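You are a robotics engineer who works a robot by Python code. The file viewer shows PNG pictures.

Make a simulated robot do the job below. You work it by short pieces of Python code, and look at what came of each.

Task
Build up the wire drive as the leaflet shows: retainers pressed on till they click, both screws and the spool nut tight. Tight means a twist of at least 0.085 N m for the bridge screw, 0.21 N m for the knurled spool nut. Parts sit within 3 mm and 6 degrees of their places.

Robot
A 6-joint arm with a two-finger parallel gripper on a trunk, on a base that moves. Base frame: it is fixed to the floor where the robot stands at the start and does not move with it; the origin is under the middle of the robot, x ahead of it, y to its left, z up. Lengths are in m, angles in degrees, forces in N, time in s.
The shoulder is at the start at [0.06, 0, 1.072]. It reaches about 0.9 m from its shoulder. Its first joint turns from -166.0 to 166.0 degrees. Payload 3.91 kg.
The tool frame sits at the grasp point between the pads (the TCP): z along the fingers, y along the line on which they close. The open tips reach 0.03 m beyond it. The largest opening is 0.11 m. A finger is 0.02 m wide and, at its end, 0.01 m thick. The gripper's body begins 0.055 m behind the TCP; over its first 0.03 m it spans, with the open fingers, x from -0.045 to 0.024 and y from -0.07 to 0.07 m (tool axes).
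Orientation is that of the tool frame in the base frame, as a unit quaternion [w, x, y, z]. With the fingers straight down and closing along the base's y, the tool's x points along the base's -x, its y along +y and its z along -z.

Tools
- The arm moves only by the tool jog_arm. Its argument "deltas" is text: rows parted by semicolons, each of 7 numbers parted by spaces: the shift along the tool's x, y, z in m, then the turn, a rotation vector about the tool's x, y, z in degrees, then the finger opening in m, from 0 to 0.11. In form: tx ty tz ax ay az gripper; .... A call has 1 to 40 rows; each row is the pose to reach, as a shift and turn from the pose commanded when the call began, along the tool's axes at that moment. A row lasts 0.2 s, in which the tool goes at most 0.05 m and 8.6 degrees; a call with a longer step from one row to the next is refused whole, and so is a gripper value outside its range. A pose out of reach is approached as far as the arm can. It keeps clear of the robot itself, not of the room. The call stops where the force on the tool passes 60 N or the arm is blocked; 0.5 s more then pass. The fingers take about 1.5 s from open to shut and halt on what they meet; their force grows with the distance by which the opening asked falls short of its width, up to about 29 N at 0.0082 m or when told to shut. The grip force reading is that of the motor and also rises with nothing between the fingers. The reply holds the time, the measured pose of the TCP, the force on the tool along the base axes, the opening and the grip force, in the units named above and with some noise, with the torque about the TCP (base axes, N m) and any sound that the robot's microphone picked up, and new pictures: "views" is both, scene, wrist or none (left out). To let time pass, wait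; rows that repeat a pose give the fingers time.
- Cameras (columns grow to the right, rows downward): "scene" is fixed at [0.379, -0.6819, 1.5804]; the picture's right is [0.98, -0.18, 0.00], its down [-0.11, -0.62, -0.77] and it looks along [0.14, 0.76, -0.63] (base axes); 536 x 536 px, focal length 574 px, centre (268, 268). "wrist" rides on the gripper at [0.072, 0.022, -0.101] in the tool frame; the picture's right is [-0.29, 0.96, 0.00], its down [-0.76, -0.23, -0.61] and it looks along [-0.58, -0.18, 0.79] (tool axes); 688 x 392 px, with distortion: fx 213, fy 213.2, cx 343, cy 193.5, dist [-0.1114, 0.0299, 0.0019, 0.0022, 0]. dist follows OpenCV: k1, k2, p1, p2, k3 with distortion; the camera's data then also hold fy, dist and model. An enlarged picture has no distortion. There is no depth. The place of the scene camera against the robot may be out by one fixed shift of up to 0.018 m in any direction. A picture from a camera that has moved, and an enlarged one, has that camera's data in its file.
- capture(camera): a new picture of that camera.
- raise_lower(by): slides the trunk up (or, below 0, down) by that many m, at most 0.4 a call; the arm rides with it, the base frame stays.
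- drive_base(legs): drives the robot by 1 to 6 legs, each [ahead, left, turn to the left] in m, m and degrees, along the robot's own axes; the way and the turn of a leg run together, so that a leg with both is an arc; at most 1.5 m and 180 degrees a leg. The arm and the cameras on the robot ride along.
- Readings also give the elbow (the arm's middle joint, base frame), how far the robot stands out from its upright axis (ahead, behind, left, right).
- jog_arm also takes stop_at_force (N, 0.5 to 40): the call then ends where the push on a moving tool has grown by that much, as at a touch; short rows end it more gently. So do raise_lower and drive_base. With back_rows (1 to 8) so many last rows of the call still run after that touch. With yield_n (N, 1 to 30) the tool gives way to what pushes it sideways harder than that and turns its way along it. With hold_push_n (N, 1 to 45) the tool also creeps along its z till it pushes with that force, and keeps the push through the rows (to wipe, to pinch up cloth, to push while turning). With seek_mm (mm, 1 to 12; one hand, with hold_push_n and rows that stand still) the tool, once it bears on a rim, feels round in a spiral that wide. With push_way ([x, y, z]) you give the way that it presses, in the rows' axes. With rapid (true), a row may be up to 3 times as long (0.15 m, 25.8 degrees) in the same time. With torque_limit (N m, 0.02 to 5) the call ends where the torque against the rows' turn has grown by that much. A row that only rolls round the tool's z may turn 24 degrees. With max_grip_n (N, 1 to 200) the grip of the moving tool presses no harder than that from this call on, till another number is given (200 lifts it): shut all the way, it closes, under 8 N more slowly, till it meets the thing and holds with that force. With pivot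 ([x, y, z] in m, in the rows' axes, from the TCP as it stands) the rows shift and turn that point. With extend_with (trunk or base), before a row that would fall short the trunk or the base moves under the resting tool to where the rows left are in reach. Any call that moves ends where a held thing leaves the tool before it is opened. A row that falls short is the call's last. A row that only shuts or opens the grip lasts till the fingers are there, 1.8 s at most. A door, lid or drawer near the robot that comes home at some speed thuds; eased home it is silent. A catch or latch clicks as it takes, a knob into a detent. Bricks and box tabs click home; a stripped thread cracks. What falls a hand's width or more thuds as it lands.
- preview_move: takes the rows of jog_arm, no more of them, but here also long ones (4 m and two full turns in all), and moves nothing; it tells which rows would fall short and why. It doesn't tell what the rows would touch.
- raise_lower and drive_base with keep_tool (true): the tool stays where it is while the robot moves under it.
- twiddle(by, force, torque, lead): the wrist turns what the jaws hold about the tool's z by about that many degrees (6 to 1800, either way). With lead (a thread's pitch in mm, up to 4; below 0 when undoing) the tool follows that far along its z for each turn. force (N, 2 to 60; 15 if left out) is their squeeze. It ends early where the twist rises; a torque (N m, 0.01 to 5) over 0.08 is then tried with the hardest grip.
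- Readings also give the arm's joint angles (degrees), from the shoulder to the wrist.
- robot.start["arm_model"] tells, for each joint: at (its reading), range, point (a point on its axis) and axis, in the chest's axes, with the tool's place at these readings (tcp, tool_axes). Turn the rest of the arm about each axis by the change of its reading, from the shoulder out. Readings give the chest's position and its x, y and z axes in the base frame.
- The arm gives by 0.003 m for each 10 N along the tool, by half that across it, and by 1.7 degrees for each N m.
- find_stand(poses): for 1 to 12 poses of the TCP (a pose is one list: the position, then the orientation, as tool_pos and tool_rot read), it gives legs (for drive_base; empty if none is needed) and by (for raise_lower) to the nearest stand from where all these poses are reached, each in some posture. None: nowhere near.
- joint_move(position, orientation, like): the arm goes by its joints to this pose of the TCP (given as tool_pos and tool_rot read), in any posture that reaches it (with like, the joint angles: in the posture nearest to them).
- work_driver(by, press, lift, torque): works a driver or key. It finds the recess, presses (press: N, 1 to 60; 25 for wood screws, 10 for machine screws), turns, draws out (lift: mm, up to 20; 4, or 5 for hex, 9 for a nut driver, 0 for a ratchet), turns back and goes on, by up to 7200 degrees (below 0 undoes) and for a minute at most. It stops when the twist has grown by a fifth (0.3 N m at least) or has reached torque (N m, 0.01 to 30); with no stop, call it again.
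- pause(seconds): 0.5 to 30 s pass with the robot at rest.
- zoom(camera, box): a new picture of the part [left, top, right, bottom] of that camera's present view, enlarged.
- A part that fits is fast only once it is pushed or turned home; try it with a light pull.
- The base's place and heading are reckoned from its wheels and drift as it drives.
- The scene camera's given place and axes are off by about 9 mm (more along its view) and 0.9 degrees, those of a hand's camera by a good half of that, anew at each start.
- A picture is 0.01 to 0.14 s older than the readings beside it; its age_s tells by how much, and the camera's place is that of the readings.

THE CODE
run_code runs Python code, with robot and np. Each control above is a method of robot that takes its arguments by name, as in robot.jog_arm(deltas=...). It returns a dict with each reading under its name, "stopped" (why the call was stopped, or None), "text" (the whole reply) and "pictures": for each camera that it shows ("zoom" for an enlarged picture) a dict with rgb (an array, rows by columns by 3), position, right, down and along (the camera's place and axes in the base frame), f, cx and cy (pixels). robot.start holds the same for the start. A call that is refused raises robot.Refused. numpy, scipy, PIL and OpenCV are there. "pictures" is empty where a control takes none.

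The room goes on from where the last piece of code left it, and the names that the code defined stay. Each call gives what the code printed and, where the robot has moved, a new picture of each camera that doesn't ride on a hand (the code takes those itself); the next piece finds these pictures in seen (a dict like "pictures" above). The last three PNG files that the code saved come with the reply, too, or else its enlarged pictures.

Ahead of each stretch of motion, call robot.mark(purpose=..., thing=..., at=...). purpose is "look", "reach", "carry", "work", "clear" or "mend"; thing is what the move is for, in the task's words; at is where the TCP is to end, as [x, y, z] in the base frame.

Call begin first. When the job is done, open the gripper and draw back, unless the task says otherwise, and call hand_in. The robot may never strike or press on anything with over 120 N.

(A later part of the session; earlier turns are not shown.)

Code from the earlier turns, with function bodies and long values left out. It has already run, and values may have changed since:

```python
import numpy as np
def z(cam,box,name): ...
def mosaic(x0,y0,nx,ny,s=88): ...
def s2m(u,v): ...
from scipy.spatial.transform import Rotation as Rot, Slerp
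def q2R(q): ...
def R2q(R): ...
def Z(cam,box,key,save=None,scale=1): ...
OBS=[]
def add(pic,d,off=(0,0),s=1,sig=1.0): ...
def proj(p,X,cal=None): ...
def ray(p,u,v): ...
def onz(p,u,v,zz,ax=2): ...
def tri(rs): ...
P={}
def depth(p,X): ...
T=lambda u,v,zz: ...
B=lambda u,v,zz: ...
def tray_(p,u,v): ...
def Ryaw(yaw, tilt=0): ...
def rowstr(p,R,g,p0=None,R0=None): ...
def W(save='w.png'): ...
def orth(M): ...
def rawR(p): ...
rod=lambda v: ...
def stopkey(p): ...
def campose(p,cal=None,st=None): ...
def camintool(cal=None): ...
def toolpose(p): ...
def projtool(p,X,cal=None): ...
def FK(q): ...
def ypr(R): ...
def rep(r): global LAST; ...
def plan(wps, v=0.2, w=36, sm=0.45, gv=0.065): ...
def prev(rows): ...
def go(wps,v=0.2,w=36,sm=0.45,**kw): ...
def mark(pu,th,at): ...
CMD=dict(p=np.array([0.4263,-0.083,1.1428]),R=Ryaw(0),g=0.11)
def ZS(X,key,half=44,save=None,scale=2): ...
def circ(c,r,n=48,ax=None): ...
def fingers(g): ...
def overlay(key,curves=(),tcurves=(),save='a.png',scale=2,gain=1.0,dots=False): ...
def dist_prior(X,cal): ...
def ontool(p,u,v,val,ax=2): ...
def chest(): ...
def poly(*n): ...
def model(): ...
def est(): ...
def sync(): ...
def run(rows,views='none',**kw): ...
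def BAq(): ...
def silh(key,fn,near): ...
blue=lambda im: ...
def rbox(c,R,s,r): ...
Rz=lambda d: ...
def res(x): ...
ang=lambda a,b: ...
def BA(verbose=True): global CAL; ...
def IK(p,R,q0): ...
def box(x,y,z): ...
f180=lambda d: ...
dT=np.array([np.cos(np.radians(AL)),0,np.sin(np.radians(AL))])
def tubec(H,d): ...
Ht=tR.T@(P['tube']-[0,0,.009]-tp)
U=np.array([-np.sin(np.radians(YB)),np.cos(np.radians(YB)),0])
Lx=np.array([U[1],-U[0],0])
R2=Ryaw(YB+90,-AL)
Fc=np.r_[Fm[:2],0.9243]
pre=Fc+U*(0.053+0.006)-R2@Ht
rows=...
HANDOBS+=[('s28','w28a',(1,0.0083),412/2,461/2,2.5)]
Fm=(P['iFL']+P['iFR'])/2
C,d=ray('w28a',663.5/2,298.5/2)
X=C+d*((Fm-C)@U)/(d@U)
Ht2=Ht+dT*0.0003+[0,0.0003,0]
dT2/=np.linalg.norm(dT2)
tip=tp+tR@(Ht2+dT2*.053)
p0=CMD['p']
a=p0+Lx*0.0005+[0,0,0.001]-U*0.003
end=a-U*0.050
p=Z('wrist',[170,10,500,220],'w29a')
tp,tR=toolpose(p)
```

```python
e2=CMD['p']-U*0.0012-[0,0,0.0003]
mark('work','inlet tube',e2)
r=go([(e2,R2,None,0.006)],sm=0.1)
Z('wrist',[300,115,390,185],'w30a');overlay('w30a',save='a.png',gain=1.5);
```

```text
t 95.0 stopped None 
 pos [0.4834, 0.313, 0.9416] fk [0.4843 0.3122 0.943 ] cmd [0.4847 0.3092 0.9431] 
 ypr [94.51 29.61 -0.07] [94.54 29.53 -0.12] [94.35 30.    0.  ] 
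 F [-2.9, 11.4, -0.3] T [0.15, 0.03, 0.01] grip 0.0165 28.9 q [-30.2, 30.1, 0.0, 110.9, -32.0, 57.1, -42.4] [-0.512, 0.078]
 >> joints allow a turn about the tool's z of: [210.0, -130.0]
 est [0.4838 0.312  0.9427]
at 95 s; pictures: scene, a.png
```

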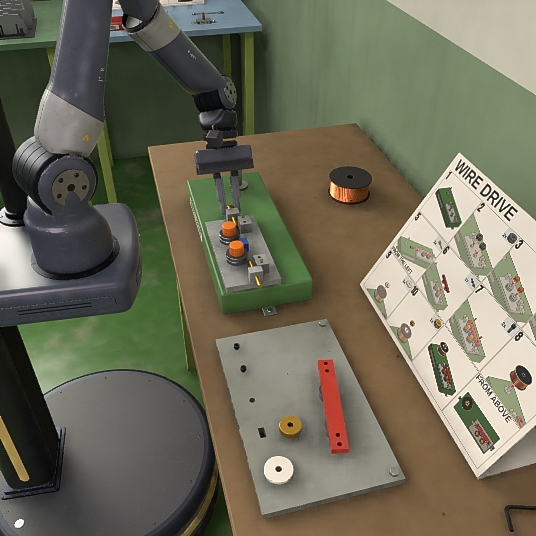

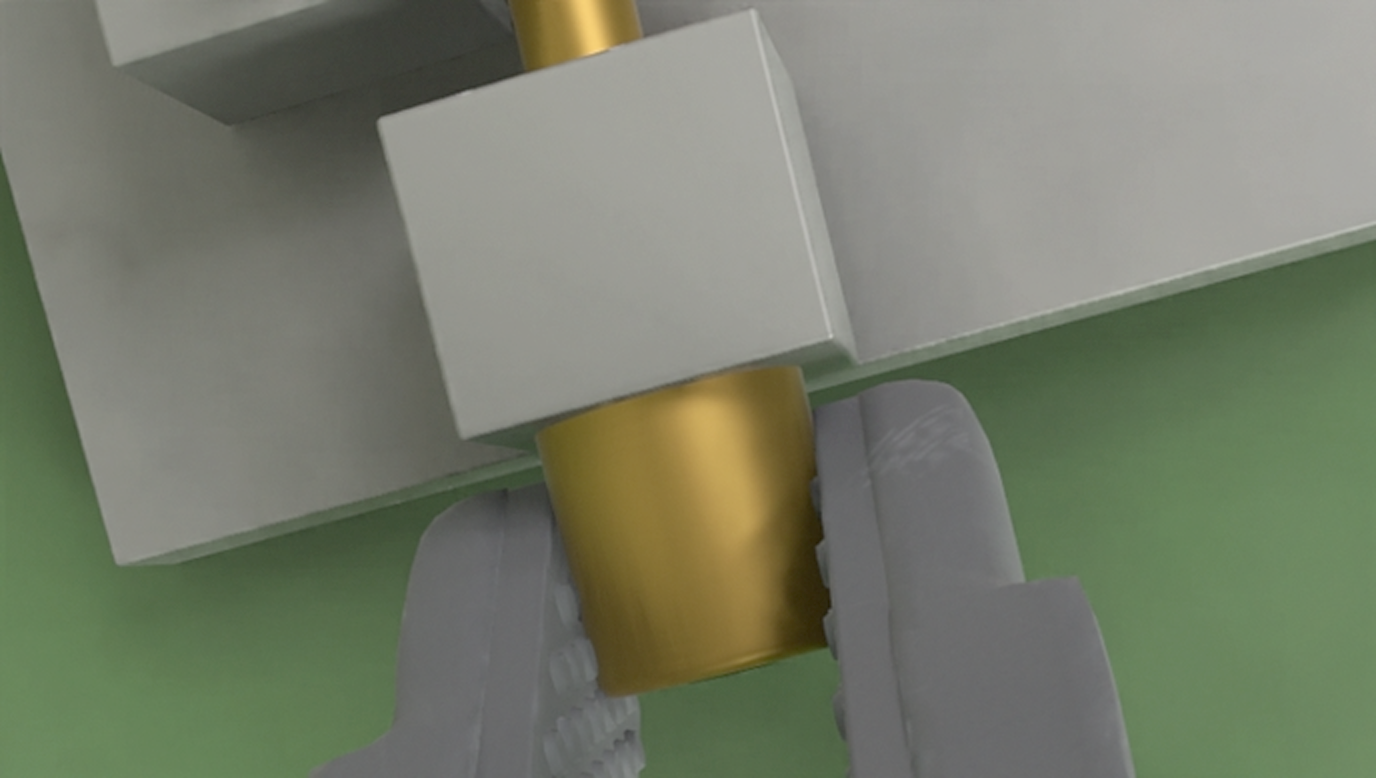

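```python
add('w29a',dict(holeF=(581,311),aNR=(514,292),aNL=(616,254),aFL=(655,408),iNR=(634,457),iNL=(750,421),iFL=(775,523),iFR=(660,553),pFR=(555,592),pFL=(972,479)),s=2,sig=.6)
BAq()
BC=np.mean([P[k] for k in('bh1','bh2','bh3','bh4')],0);PC=(P['pinN']+P['pinF'])/2;HC=(P['holeN']+P['holeF'])/2
print(BC,PC,HC,ang('bh4','bh1'),ang('pinN','pinF'),ang('holeN','holeF'),(HC-(P['shN']+P['shF'])/2)@Lx,np.linalg.norm(P['pinF']-P['pinN']),np.linalg.norm(P['bh1']-P['bh4']))
RBr=Ryaw(90+ang('bh4','bh1'))
p0=CMD['p']+U*0.0013
mark('clear','inlet tube',p0-R2[:,2]*0.04)
run([(p0,R2,0.0),(p0,R2,0.028)])
CMD['p']=(CMD['p']+est()[0]*2)/3;p0=CMD['p']
tgt=BC+[0,0,0.0212];pre=tgt+[0,0,0.016]
rows=plan([(p0-R2[:,2]*0.02+[0,0,0.005],None,None,0.06),(p0-R2[:,2]*0.02+[0,0,0.06],None,None,0.14),([0.55,-0.05,1.01],RBr,0.038),(pre+[0,0,0.05],None,None),(pre,None,None,0.08)],v=0.22)
prev(rows)
mark('reach','bridge',pre)
r=run(rows)
p=Z('wrist',[170,20,500,230],'w31a');print(toolpose(p)[0])
overlay('w31a',[[P[k]] for k in ('wash','nut','bh3','bh4','bh1','bh2','thole','s1','s2','sp1','tNL','tNR','boltN')],fingers(0.038),save='a.png',gain=1.2);
```

```text
cal [ -2.5    4.93   2.39   1.71   7.99   0.47  -4.32   1.99 -10.4    5.43   1.41  -3.28   0.47   0.16   0.85]   164.57277195004082 1124
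[ 0.5704 -0.1773  0.8889] [0.5094 0.1807 0.9436] [0.5098 0.1813 0.9339] -7.77341564865786 4.423417734344454 4.396836104459254 0.036030069355682454 0.1465559256808678 0.14609157170613546
t 95.7 stopped None 
 pos [0.4845, 0.3112, 0.9423] fk [0.4848 0.3111 0.9422] cmd [0.4846 0.3105 0.9431] 
 ypr [94.5  30.01  0.2 ] [94.6  30.08  0.15] [94.35 30.    0.  ] 
 F [-0.1, 0.6, 0.4] T [0.0, -0.02, 0.03] grip 0.0279 0.0 q [-30.2, 30.5, 0.0, 110.7, -32.3, 57.5, -42.2] [-0.512, 0.078]
 >> joints allow a turn about the tool's z of: [210.0, -130.0]
 est [0.4845 0.3106 0.9424]
21 rows: every row is in reach
t 100.9 stopped None 
 pos [0.5708, -0.1777, 0.926] fk [ 0.5708 -0.175   0.9277] cmd [ 0.5704 -0.1773  0.9261] 
 ypr [82.3   0.16 -0.01] [82.34  0.2  -0.11] [82.23  0.    0.  ] 
 F [0.5, -0.3, 0.4] T [-0.02, -0.01, 0.0] grip 0.0374 0.1 q [46.5, 54.9, 0.0, 60.8, -0.1, 64.1, -128.8] [-0.512, 0.078]
 >> joints allow a turn about the tool's z of: [300.0, -40.0]
 est [ 0.5706 -0.1764  0.9273]
[ 0.5718 -0.1759  0.9278]
at 101 s; pictures: scene, a.png
```

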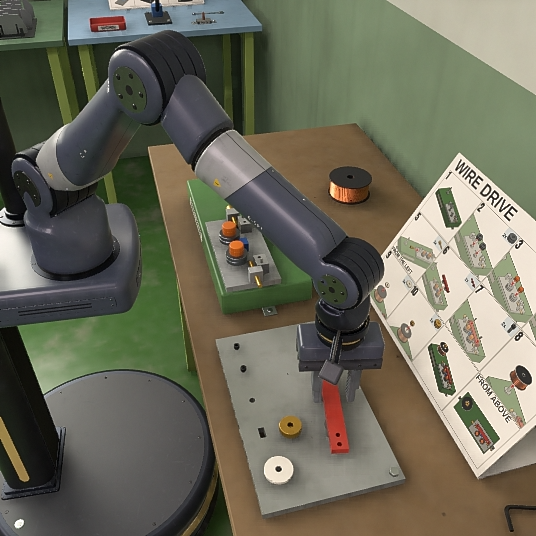

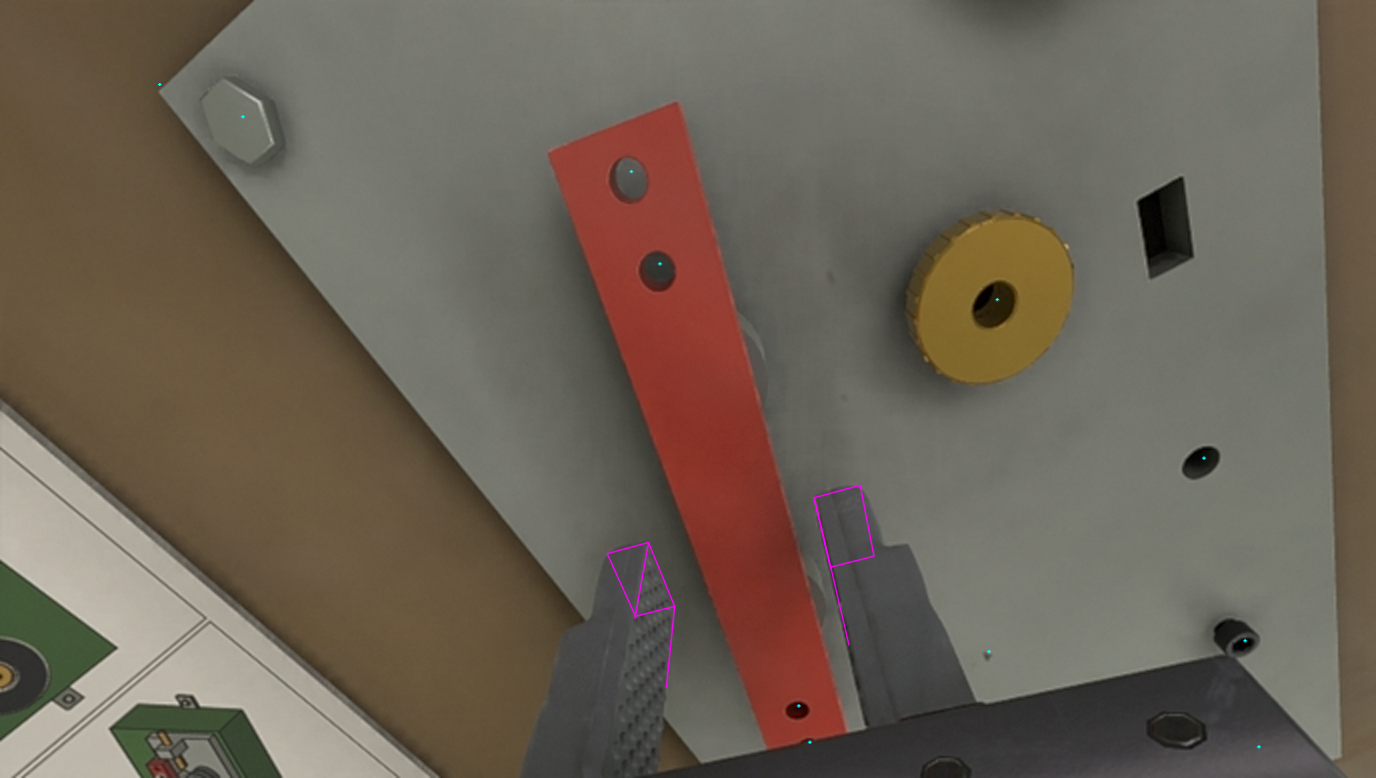

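```python
add('w31a',dict(tNR=(158,91),boltN=(238,122),bh4=(629,180),bh3=(657,272),bh2=(797,710),nut=(994,305),thole=(1201,463),sp1=(987,656),s2=(1241,644)),s=2,sig=.5)
BAq();tp,tR=toolpose('w31a');print(tp,ypr(tR))
BC=np.mean([P[k] for k in('bh1','bh2','bh3','bh4')],0)
print('width',np.linalg.norm(onz('w31a',548/2,153/2,BC[2])-onz('w31a',679/2,102/2,BC[2])),BC)
CMD['p']=CMD['p']+0.5*(tp-CMD['p'])
tgt=BC+[0,0,0.0208]
mark('reach','bridge',tgt)
r=run(plan([(tgt,RBr,0.032)],v=0.035,sm=0.3)+[(tgt,RBr,0.0)])
p=Z('wrist',[170,20,500,230],'w32a');print(toolpose(p)[0])
overlay('w32a',[[P[k]] for k in ('wash','nut','bh3','bh4','bh1','bh2','thole','s1','s2','sp1','tNL','tNR','boltN')],[],save='a.png',gain=1.2);
```

```text
cal [ -2.43   4.74   2.44   1.55   7.91   0.07  -4.34   1.9  -10.36   5.2    1.71  -3.53   0.48   0.24   0.85]   169.18363145691052 1148
[ 0.571  -0.1767  0.9273] [82.32  0.05 -0.06]
width 0.024023417465360696 [ 0.5705 -0.1772  0.8889]
t 102.9 stopped None 
 pos [0.5706, -0.1766, 0.91] fk [ 0.5706 -0.1749  0.9108] cmd [ 0.5705 -0.1772  0.9097] 
 ypr [82.3   0.16 -0.01] [82.35  0.14 -0.03] [82.23  0.    0.  ] 
 F [-0.4, 1.0, -0.2] T [-0.01, -0.03, 0.01] grip 0.0239 29.7 q [46.5, 56.4, 0.0, 61.2, -0.1, 62.3, -128.8] [-0.512, 0.078]
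 >> joints allow a turn about the tool's z of: [300.0, -40.0]
 est [ 0.5704 -0.176   0.9107]
[ 0.5703 -0.1767  0.9107]
at 103 s; pictures: scene, a.png
```

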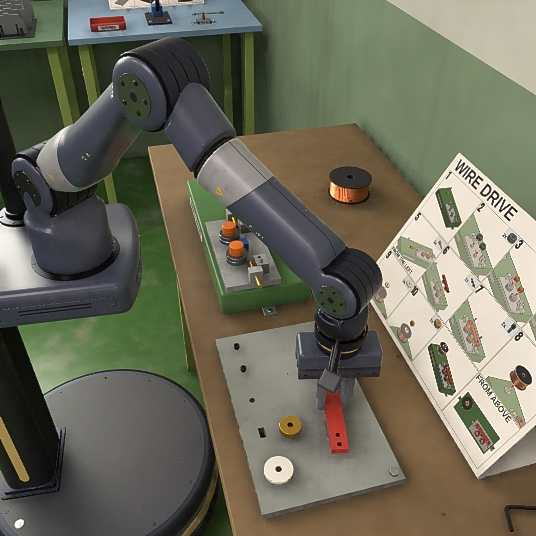

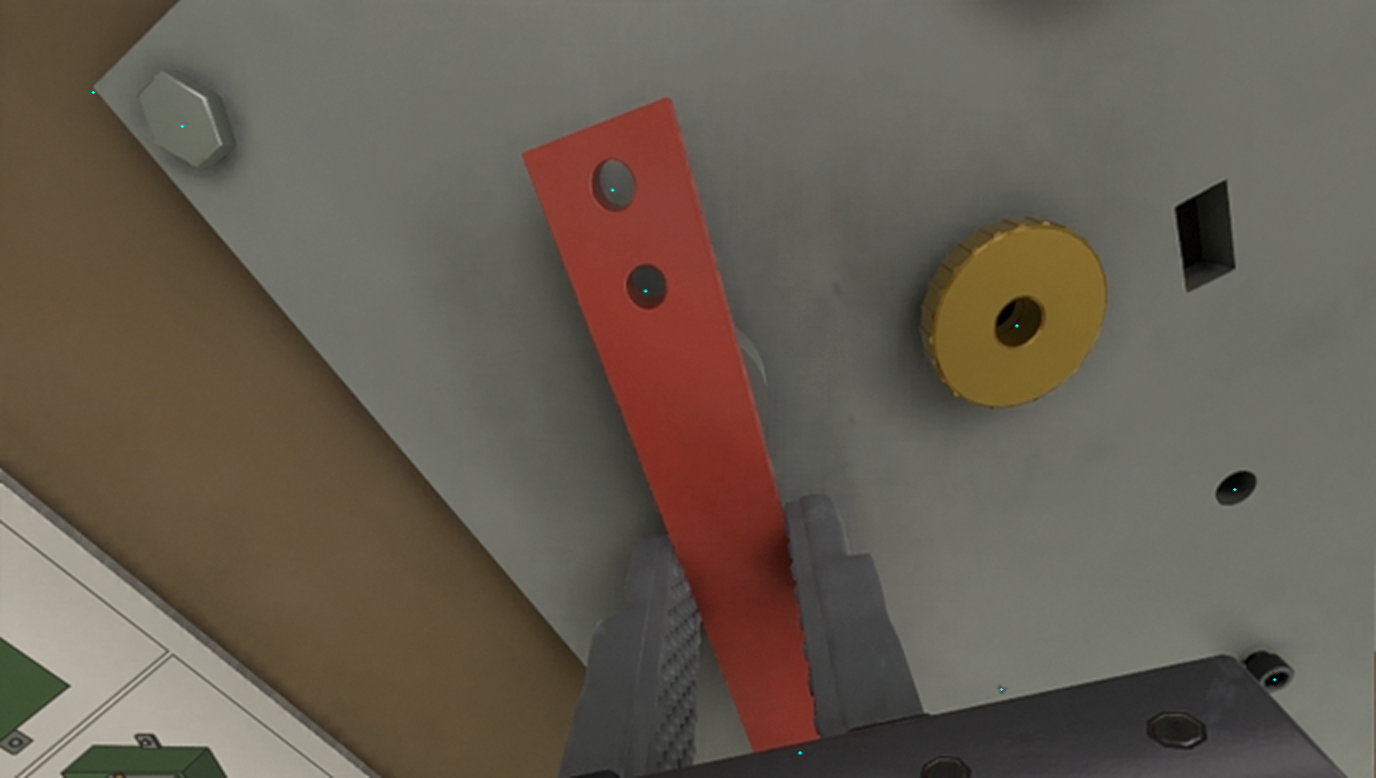

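```python
add('w32a',dict(tNR=(92,87),boltN=(181,120),nut=(1020,323),thole=(1236,488),sp1=(1003,689),s2=(1277,679)),s=2,sig=.5)
BAq();tp,tR=toolpose('w32a');print(tp,ypr(tR))
zb=P['bh1'][2]
h4=tR.T@(onz('w32a',613.5/2,185.5/2,zb)-tp);h3=tR.T@(onz('w32a',646.5/2,287.5/2,zb)-tp);print(h4,h3)
E=[tR.T@(onz('w32a',u/2,v/2,zb)-tp) for u,v in((522,155),(672,97),(753,750),(817,738))];print(E)
hb=np.array([h4[0]-0.073,0,tp[2]-zb])
PC=(P['pinN']+P['pinF']+P['holeN']+P['holeF'])/4;ZB=P['holeN'][2]
RX=Ryaw(94.35)
tgt=np.r_[PC[:2],ZB+0.010]-RX@hb;pre=tgt+[0,0,0.018];print(tgt)
p0=CMD['p']
mark('carry','bridge',pre)
r=go([(p0+[0,0,0.015],None,None,0.05),(p0+[0,0.003,0.04],None,None,0.1),([0.54,-0.05,1.005],RX,None),(np.r_[tgt[:2],1.008],None,None),(np.r_[tgt[:2],1.0],None,None,0.03),(pre,None,None,0.03)],v=0.14)
p=Z('wrist',[170,20,500,230],'w33a');tp,tR=toolpose(p);print(tp)
overlay('w33a',model(),[circ(h4,.0035),circ(h3,.0035)],save='a.png',gain=1.2)
ZS(PC+[0,0,.01],'s33',half=44,save='b.png',scale=2);
```

```text
cal [ -2.53   4.79   2.42   1.59   8.     0.25  -4.34   1.92 -10.37   5.28   1.6   -3.45   0.48   0.22   0.85]   171.30889718535974 1166
[ 0.5708 -0.1763  0.9104] [82.23 -0.06  0.01]
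[0.0742 0.0001 0.0214] [0.0591 0.     0.0214]
[array([ 0.0818, -0.0119,  0.0213]), array([0.0819, 0.0125, 0.0213]), array([-0.0526, -0.0117,  0.0215]), array([-0.0532,  0.0054,  0.0215])]
[0.5095 0.1821 0.9654]
t 108.6 stopped None 
 pos [0.5096, 0.184, 0.983] fk [0.5088 0.1835 0.9834] cmd [0.5095 0.1821 0.9834] 
 ypr [94.21  0.33 -0.15] [94.33  0.21 -0.16] [94.35  0.    0.  ] 
 F [0.9, 0.1, -2.1] T [-0.02, 0.01, -0.01] grip 0.0239 29.0 q [9.5, 19.6, 0.0, 109.7, -0.2, 50.5, -103.7] [-0.512, 0.078]
 >> joints allow a turn about the tool's z of: [270.0, -60.0]
 est [0.5089 0.1832 0.9835]
[0.5102 0.1829 0.9835]
at 109 s; pictures: scene, a.png, b.png
```

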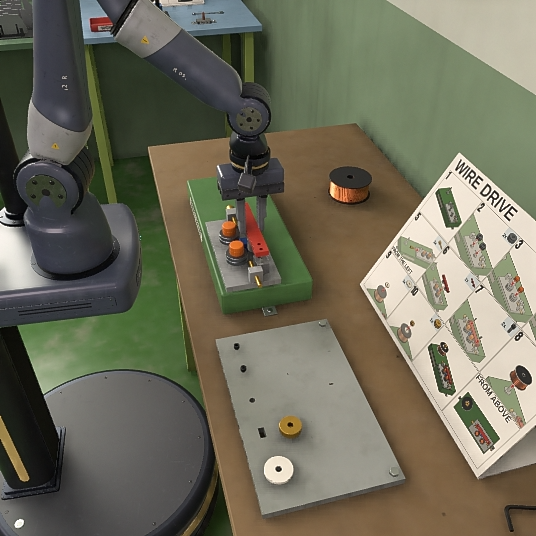

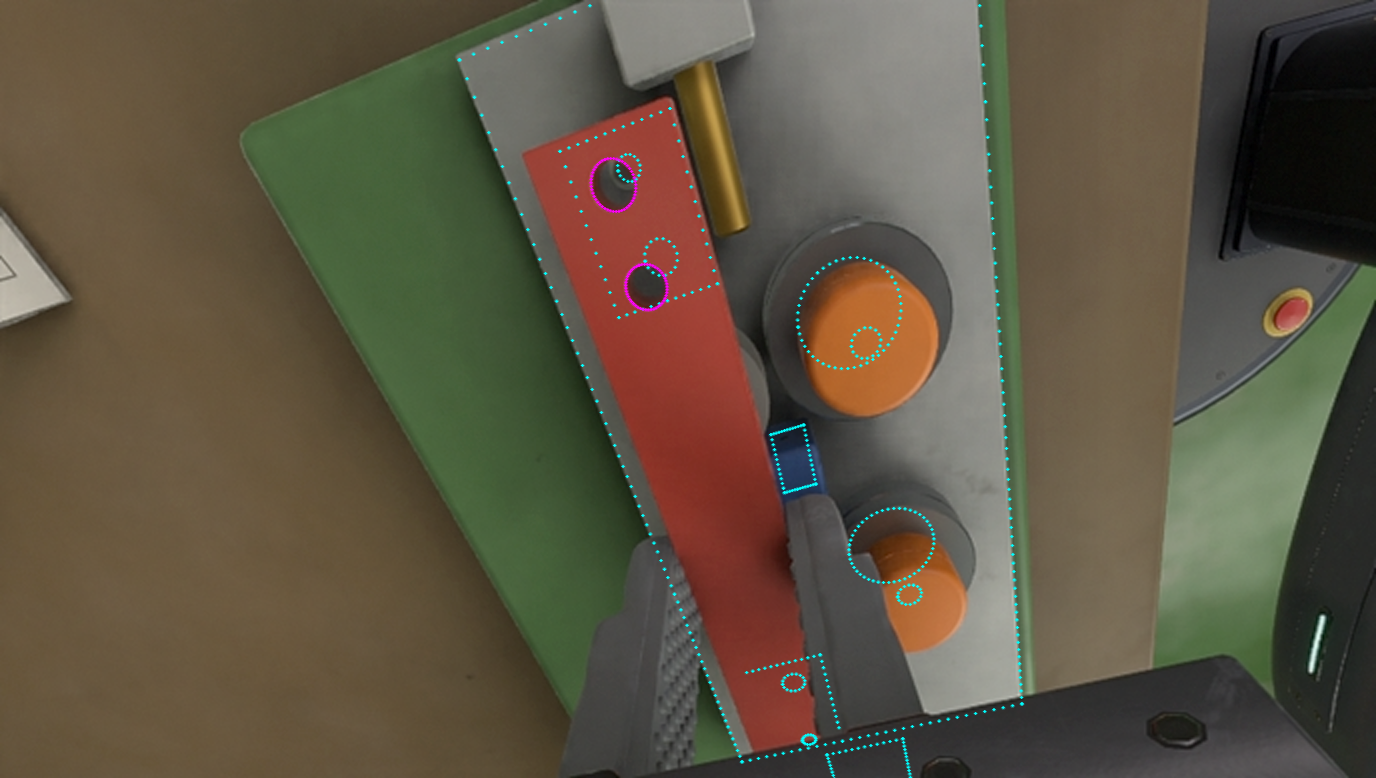

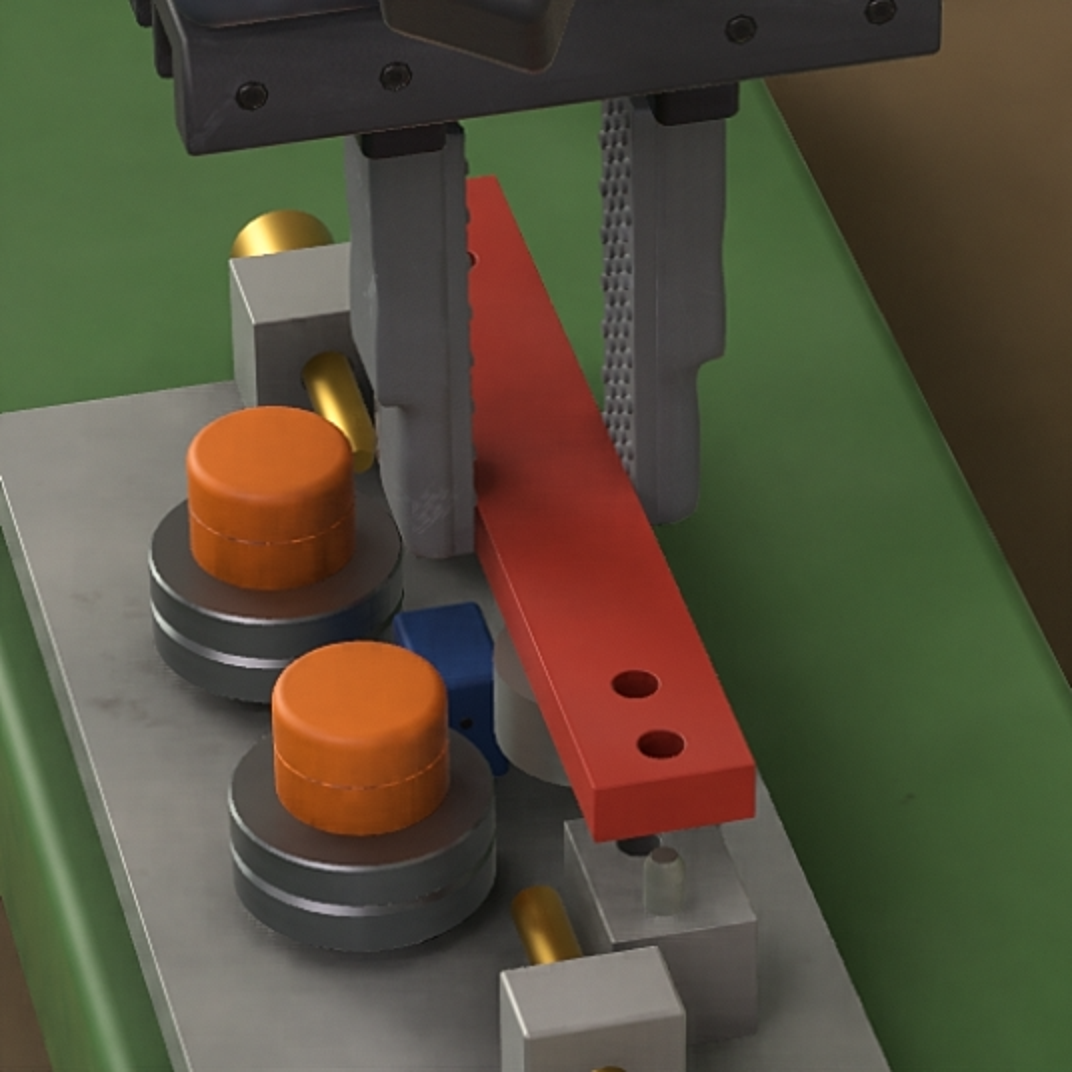

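```python
add('w33a',dict(pNR=(456,57),b4x=(613,185),b3x=(646,287),gdN=(789,439)),s=2,sig=.5)
add('s33',dict(b4x=(660,743),b3x=(635,683),gdN=(467,723),pinN=(664,855)),s=2,sig=.7)
add('w25a',dict(gdN=(730,530)),s=2,sig=1)
HANDOBS+=[('s33','w33a',(1,0.012),474/2,554/2,1.2),('s33','w33a',(1,-0.012),637/2,527/2,4)]
BAq();tp,tR=toolpose('w33a');print(tp,ypr(tR),CMD['p'])
e=(P['b4x']-P['pinN']+P['b3x']-P['holeN'])/2
print(P['b4x']-P['pinN'],P['b3x']-P['holeN'],tp+tR@(hb-[.073,0,0])-P['pinF'],tp+tR@h4-P['pinN'])
corr=-0.6*e*[1,1,0];print(corr)
if np.linalg.norm(corr)<0.002:
    a=CMD['p']+corr-[0,0,0.002]
    mark('carry','bridge',a-[0,0,0.016])
    r=go([(a,None,None,0.008),(a-[0,0,0.019],None,None,0.012)],sm=0.3,stop_at_force=6)
    p=Z('wrist',[170,20,500,230],'w34a');tp,tR=toolpose(p);print(tp)
    overlay('w34a',[],[circ(h4,.0035),circ(h3,.0035)],save='a.png',gain=1.2)
    ZS(PC+[0,0,.01],'s34',half=44,save='b.png',scale=1.5);
```

```text
cal [ -2.03   4.89   2.71   1.61   7.6    0.7   -4.32   1.95 -10.25   5.41   1.42  -3.42   0.44   0.12   0.83]   178.94183108682057 1203
[0.5098 0.1832 0.9836] [94.38  0.11 -0.09] [0.5095 0.1821 0.9834]
[0.0001 0.0017 0.0194] [-0.0001  0.0008  0.029 ] [0.0006 0.0011 0.0185] [0.0002 0.0016 0.0188]
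[ 0.     -0.0007 -0.    ]
t 111.3 stopped stopped in row 11: the force on the tool changed by as much as was asked; the commanded pose now lies on the row's line, as far along as the tool got 
 pos [0.5102, 0.1812, 0.9648] fk [0.509  0.1831 0.9653] cmd [0.5095 0.1814 0.9624] 
 ypr [94.21  0.25 -0.23] [94.37  0.13 -0.18] [94.35  0.    0.  ] 
 F [0.8, -0.5, -2.7] T [0.04, 0.06, 0.01] grip 0.0239 29.5 q [9.6, 22.0, 0.0, 110.7, -0.1, 47.1, -103.9] [-0.512, 0.078]
 >> joints allow a turn about the tool's z of: [270.0, -60.0] | stopped in row 11: the force on the tool changed by as much as was asked; the commanded pose now lies on the row's line, as far along as the tool got
 est [0.5092 0.182  0.9653]
sync [0.5092 0.182  0.9653] [94.31  0.18 -0.2 ]
[0.51   0.183  0.9651]
at 111 s; pictures: scene, a.png, b.png
```

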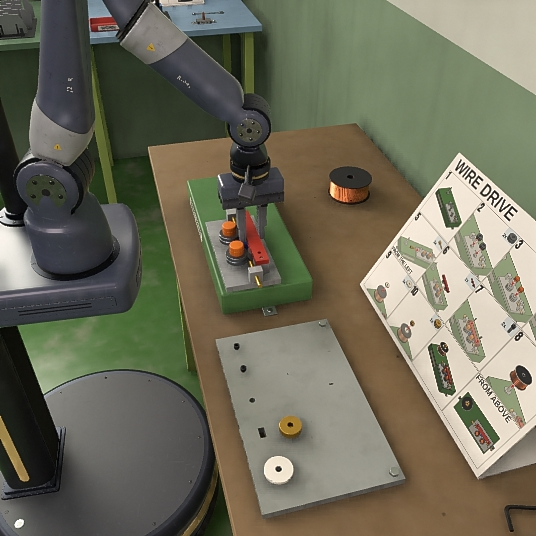

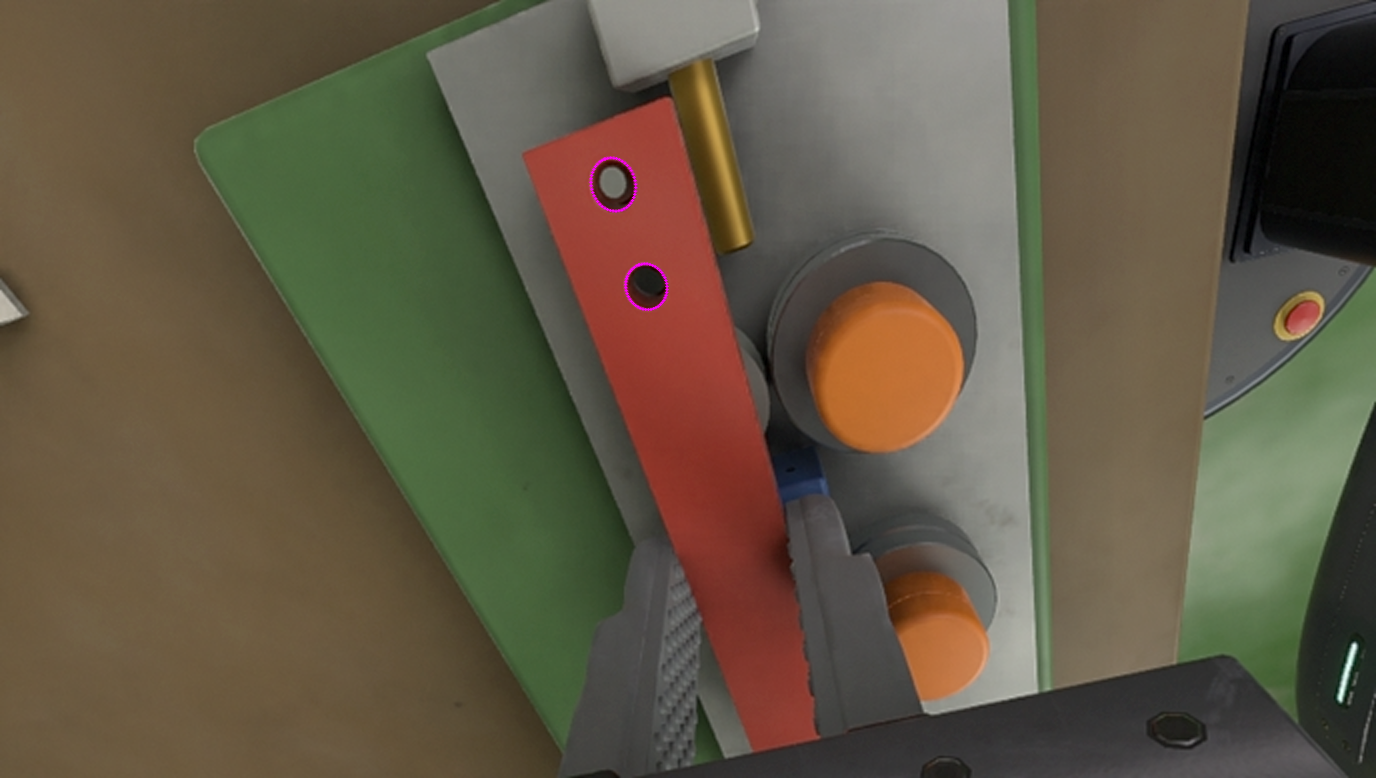

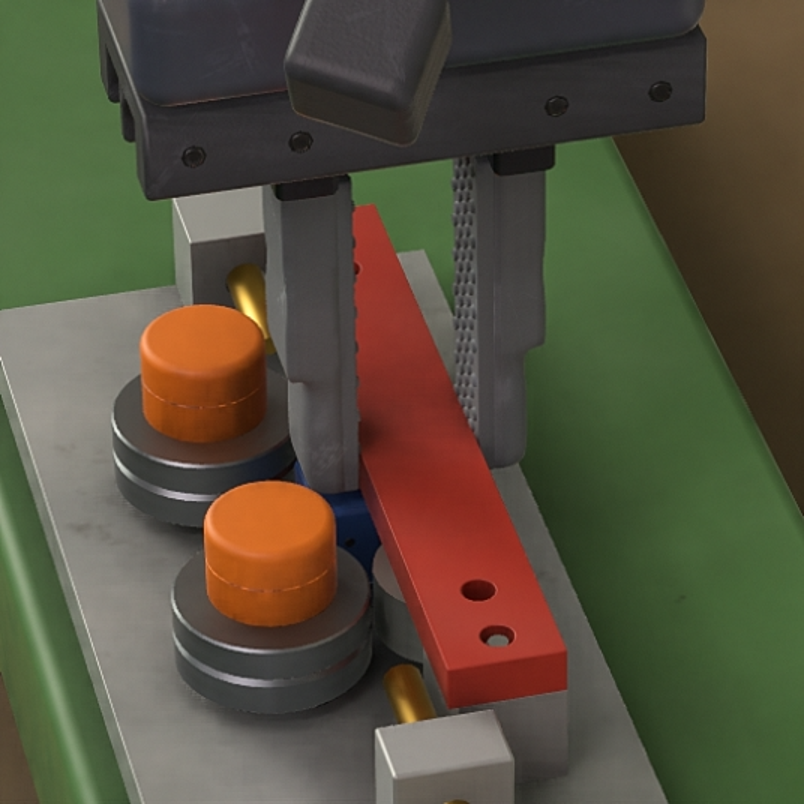

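```python
CMD['p']=np.array([0.5097,0.1822,0.9653]);CMD['R']=RX
p0=CMD['p']
mark('clear','bridge',p0)
run([(p0,RX,0.032)])
print(P['s1'],P['s2'],P['tFL'])
tgt=P['s1']+[0,0,0.0248];pre=tgt+[0,0,0.010]
rows=plan([(p0+[0,0,0.02],None,None,0.07),(p0+[0,0,0.035],None,None,0.12),([0.458,0.012,0.995],RX,0.02),(pre+[0,0,0.06],None,None),(pre+[0,0,0.015],None,None,0.1),(pre,None,None,0.04)],v=0.2)
mark('reach','bridge screw',pre)
r=run(rows)
p=Z('wrist',[170,20,500,230],'w35a');print(toolpose(p)[0])
TK=('wash','nut','thole','s1','s2','sp1','sp2','tNL','tNR','tFL','tFR','boltF','tab','outl','pNR','pNL')
overlay('w35a',[[P[k]] for k in TK],fingers(0.02),save='a.png',gain=1.2)
ZS(P['s1'],'s35',half=25,save='b.png',scale=1.5);ZS(PC+[0,0,.01],'s35b',half=44,save='c.png',scale=1.5);
```

```text
t 111.8 stopped None 
 pos [0.5092, 0.1815, 0.9649] fk [0.5085 0.1826 0.9649] cmd [0.5097 0.1822 0.9653] 
 ypr [94.21  0.25 -0.23] [94.37  0.13 -0.18] [94.35  0.    0.  ] 
 F [-0.5, -0.4, 0.6] T [0.01, 0.03, 0.0] grip 0.0315 0.1 q [9.7, 22.0, 0.0, 110.8, -0.1, 47.0, -104.0] [-0.512, 0.078]
 >> mean force: [0.32, -0.33, -0.51] | joints allow a turn about the tool's z of: [270.0, -60.0]
 est [0.5085 0.1817 0.9651]
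[ 0.4496 -0.0241  0.8706] [ 0.4534 -0.074   0.8706] [0.4176 0.0037 0.8617]
t 115.1 stopped None 
 pos [0.4501, -0.0242, 0.9053] fk [ 0.4502 -0.0244  0.9066] cmd [ 0.4496 -0.0241  0.9054] 
 ypr [94.3  -0.07 -0.41] [94.37  0.11 -0.35] [94.35  0.    0.  ] 
 F [-0.5, 0.4, -0.2] T [-0.01, -0.02, 0.0] grip 0.0206 0.0 q [44.2, 34.9, 0.0, 104.8, 0.3, 40.0, -138.8] [-0.512, 0.078]
 >> joints allow a turn about the tool's z of: [310.0, -30.0]
 est [ 0.45   -0.0248  0.9063]
[ 0.4506 -0.0245  0.9065]
at 115 s; pictures: scene, a.png, b.png, c.png
```

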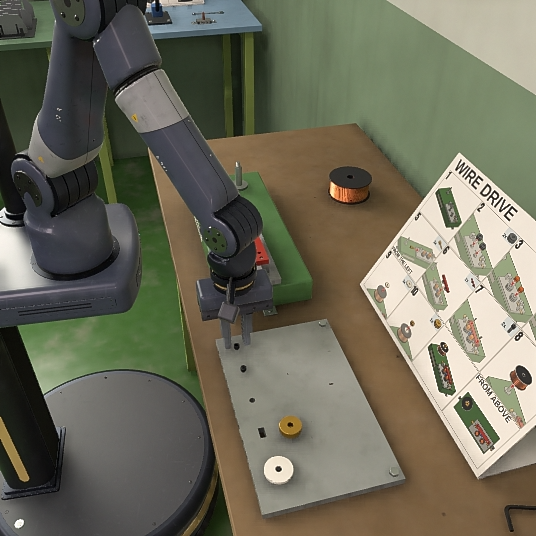

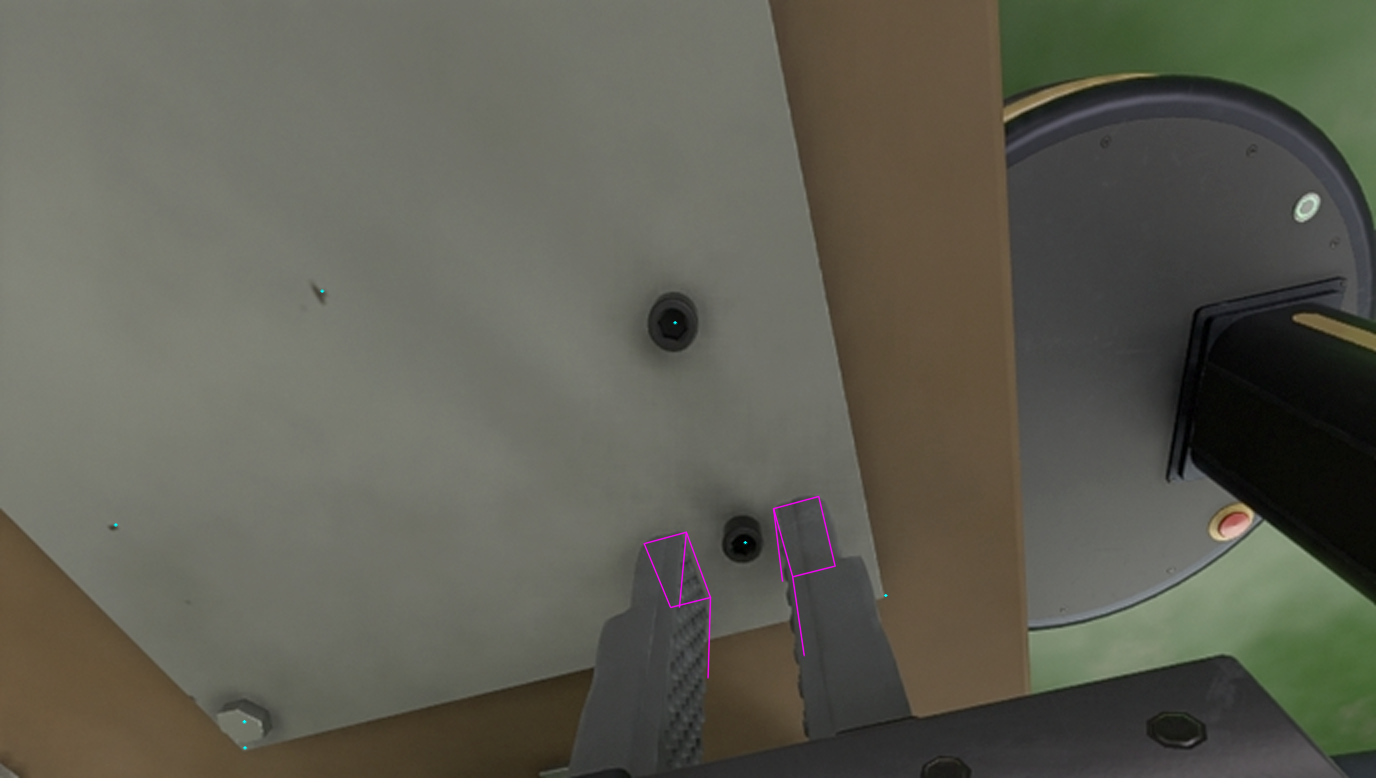

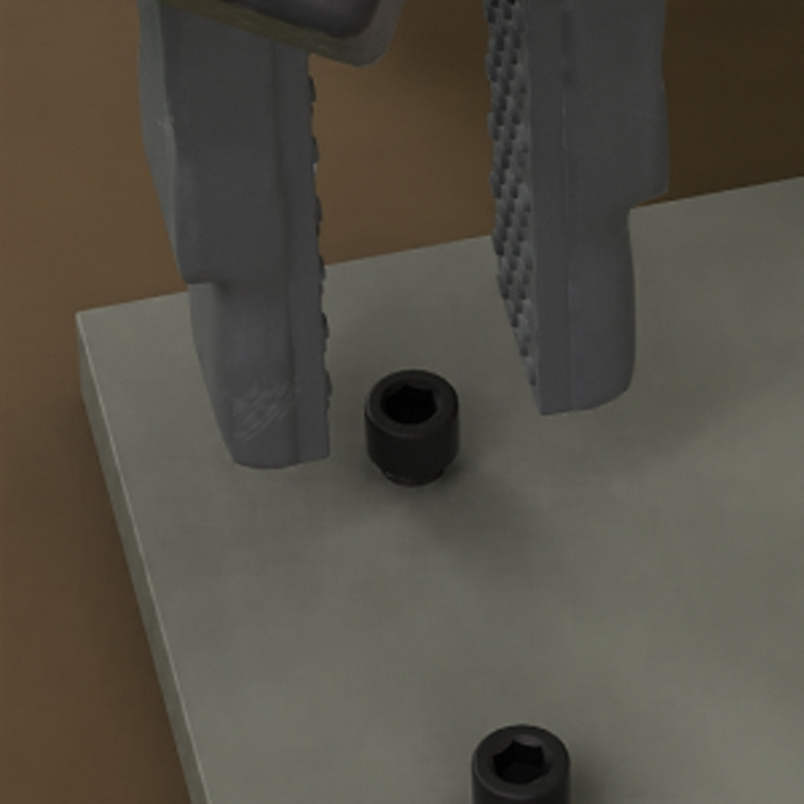

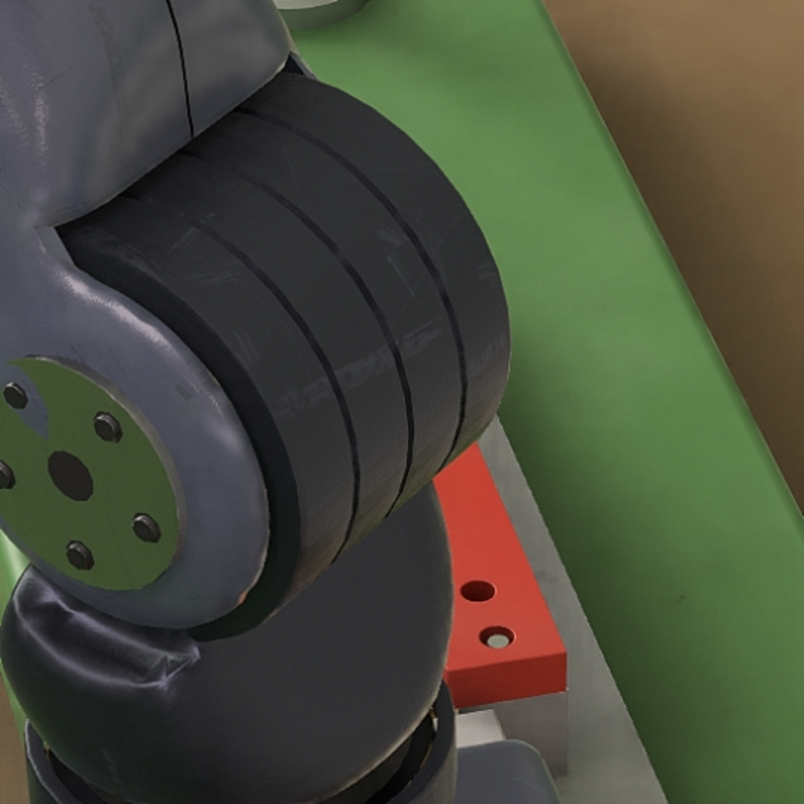

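```python
add('w35a',dict(s2=(673,325),s1=(742,544),sp1=(320,293),sp2=(113,526),tFL=(884,596),tFR=(243,748),boltF=(241,722)),s=2,sig=.5)
add('s35',dict(s1=(411,400),s2=(521,760),tFL=(77,313)),s=1.5,sig=1.2)
HANDOBS+=[('s35','w35a',(1,0.0103),330/1.5,457/1.5,1.5),('s35','w35a',(1,-0.0103),541/1.5,416/1.5,1.5)]
BAq();tp,tR=toolpose('w35a');print(tp,ypr(tR),CMD['p'],P['s1'])
def blend(tp,tR,k=0.5):
    CMD['p']=CMD['p']+k*(tp-CMD['p'])
    Rm=Rot.from_matrix([tR,est()[1]]).mean().as_matrix()
    CMD['R']=Rot.from_matrix([CMD['R'],Rm]).mean([1-k,k]).as_matrix()
blend(tp,tR,0.6)
tgt=P['s1']+[0,0,0.0247]
mark('reach','bridge screw',tgt)
r=run(plan([(tgt,RX,0.017)],v=0.025,sm=0.3)+[(tgt,RX,0.0)])
p=Z('wrist',[170,20,500,230],'w36a');print(toolpose(p)[0])
overlay('w36a',[[P[k]] for k in TK],[],save='a.png',gain=1.2)
Z('wrist',[300,125,400,185],'w36b');overlay('w36b',[],[circ([0,0,.0247],.005),circ([0,0,.0307],.005)],save='b.png',gain=1.6,scale=1.5)
ZS(P['s1'],'s36',half=25,save='c.png',scale=1);
```

```text
cal [ -2.36   5.04   2.67   1.74   7.95   0.29  -4.33   1.92 -10.25   5.17   1.42  -3.43   0.45   0.17   0.81]   183.47198541254227 1233
[ 0.45   -0.0247  0.9064] [94.31 -0.07 -0.31] [ 0.4496 -0.0241  0.9054] [ 0.4497 -0.024   0.8707]
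t 116.5 stopped None 
 pos [0.4489, -0.0247, 0.8958] fk [ 0.4491 -0.0246  0.8957] cmd [ 0.4497 -0.024   0.8954] 
 ypr [94.3  -0.25  0.23] [94.38 -0.17  0.24] [94.35  0.    0.  ] 
 F [-0.5, 0.1, -0.2] T [-0.01, 0.0, 0.0] grip 0.0087 28.8 q [44.2, 36.6, 0.0, 104.7, -0.1, 39.0, -138.5] [-0.512, 0.078]
 >> joints allow a turn about the tool's z of: [310.0, -30.0]
 est [ 0.4488 -0.0252  0.8959]
[ 0.4481 -0.0257  0.8948]
at 117 s; pictures: scene, a.png, b.png, c.png
```

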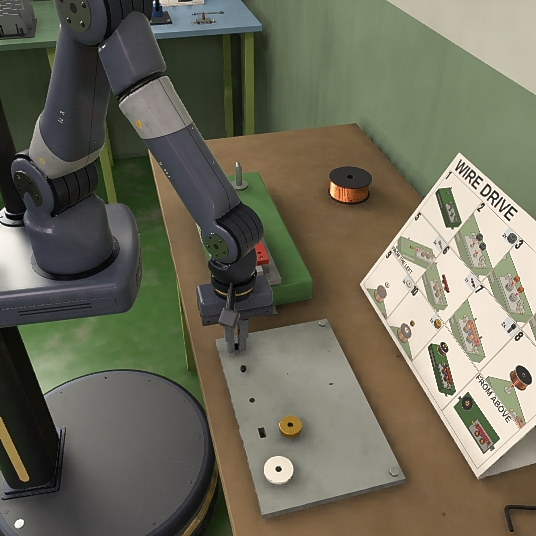

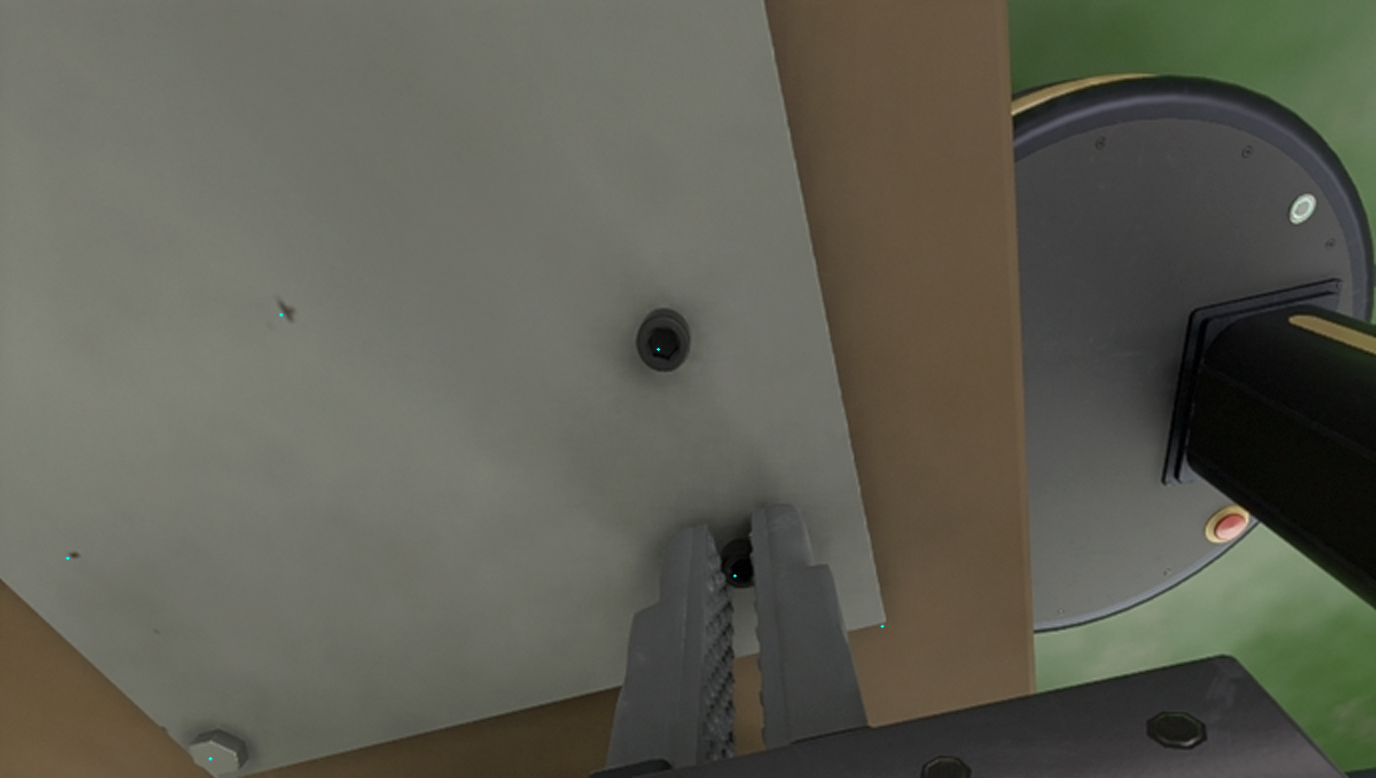

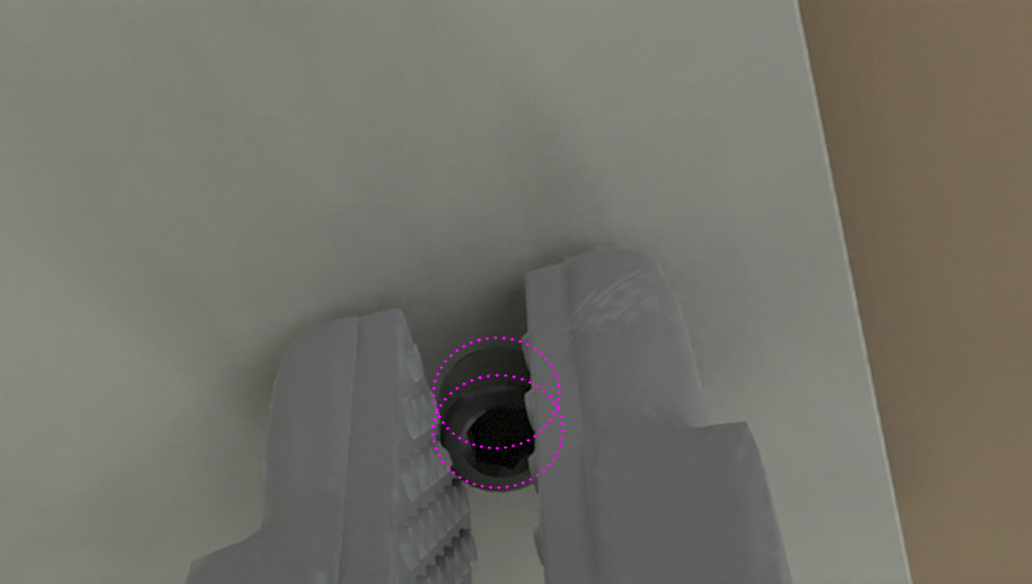

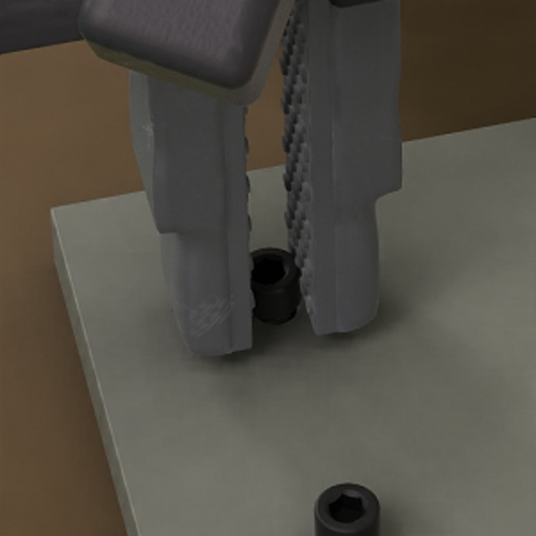

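```python
add('w36a',dict(s2=(663,344),sp1=(287,311),sp2=(74,555),tFL=(886,621),boltF=(215,753)),s=2,sig=.5)
BAq();tp,tR=toolpose('w36a');print(tp,ypr(tR),CMD['p'],P['s1'])
hs=ontool('w36b',501/1.5,440/1.5,tp[2]-P['s1'][2]);print(hs,tR.T@(P['s1']-tp))
blend(tp,tR,0.4)
ZBT=P['holeN'][2]+0.010
hN=onz('s35b',477.5/1.5,591/1.5,ZBT);print(hN,P['holeN'])
tgt=np.r_[P['holeN'][:2],ZBT]-RX@(hs+[0,0,0.019]);pre=tgt+[0,0,0.005]
p0=CMD['p']
mark('carry','bridge screw',pre)
r=go([(p0+[0,0,0.016],None,None,0.035),(p0+[0,0,0.05],RX,None,0.12),([0.48,0.04,1.005],None,None),(np.r_[pre[:2],1.008],None,None,0.12),(pre,None,None,0.03)],v=0.16)
p=Z('wrist',[170,20,500,230],'w37a');tp,tR=toolpose(p);print(tp)
overlay('w37a',model(),[],save='a.png',gain=1.2)
def screwc(h,L=.019): return [circ(h,.005),circ(h+[0,0,.006],.005),circ(h+[0,0,L],.003)]
Z('wrist',[300,110,400,180],'w37b');overlay('w37b',[],screwc(hs),save='b.png',gain=1.4,scale=1.5)
ZS(P['holeN']+[0,0,.02],'s37',half=22,save='c.png',scale=1.5);
```

```text
cal [ -2.45   4.96   2.44   1.66   8.01   0.32  -4.33   1.95 -10.34   5.2    1.3   -3.36   0.45   0.12   0.81]   187.51857553009097 1249
[ 0.449  -0.0254  0.8957] [94.32 -0.22  0.29] [ 0.4497 -0.024   0.8954] [ 0.4496 -0.0241  0.8707]
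[-0.0009 -0.      0.025 ] [-0.0012 -0.0008  0.025 ]
[0.5141 0.124  0.9439] [0.5143 0.1234 0.9339]
t 120.1 stopped None 
 pos [0.5149, 0.1228, 0.9917] fk [0.5142 0.1243 0.9919] cmd [0.5144 0.1226 0.9929] 
 ypr [94.3   0.08 -0.08] [94.4   0.05 -0.1 ] [94.35  0.    0.  ] 
 F [-0.9, 0.1, -0.8] T [0.01, 0.01, 0.02] grip 0.0087 29.0 q [18.9, 21.2, 0.0, 105.5, 0.0, 53.2, -113.3] [-0.512, 0.078]
 >> joints allow a turn about the tool's z of: [280.0, -60.0]
 est [0.5143 0.1233 0.992 ]
[0.5148 0.1244 0.9926]
at 120 s; pictures: scene, a.png, b.png, c.png
```

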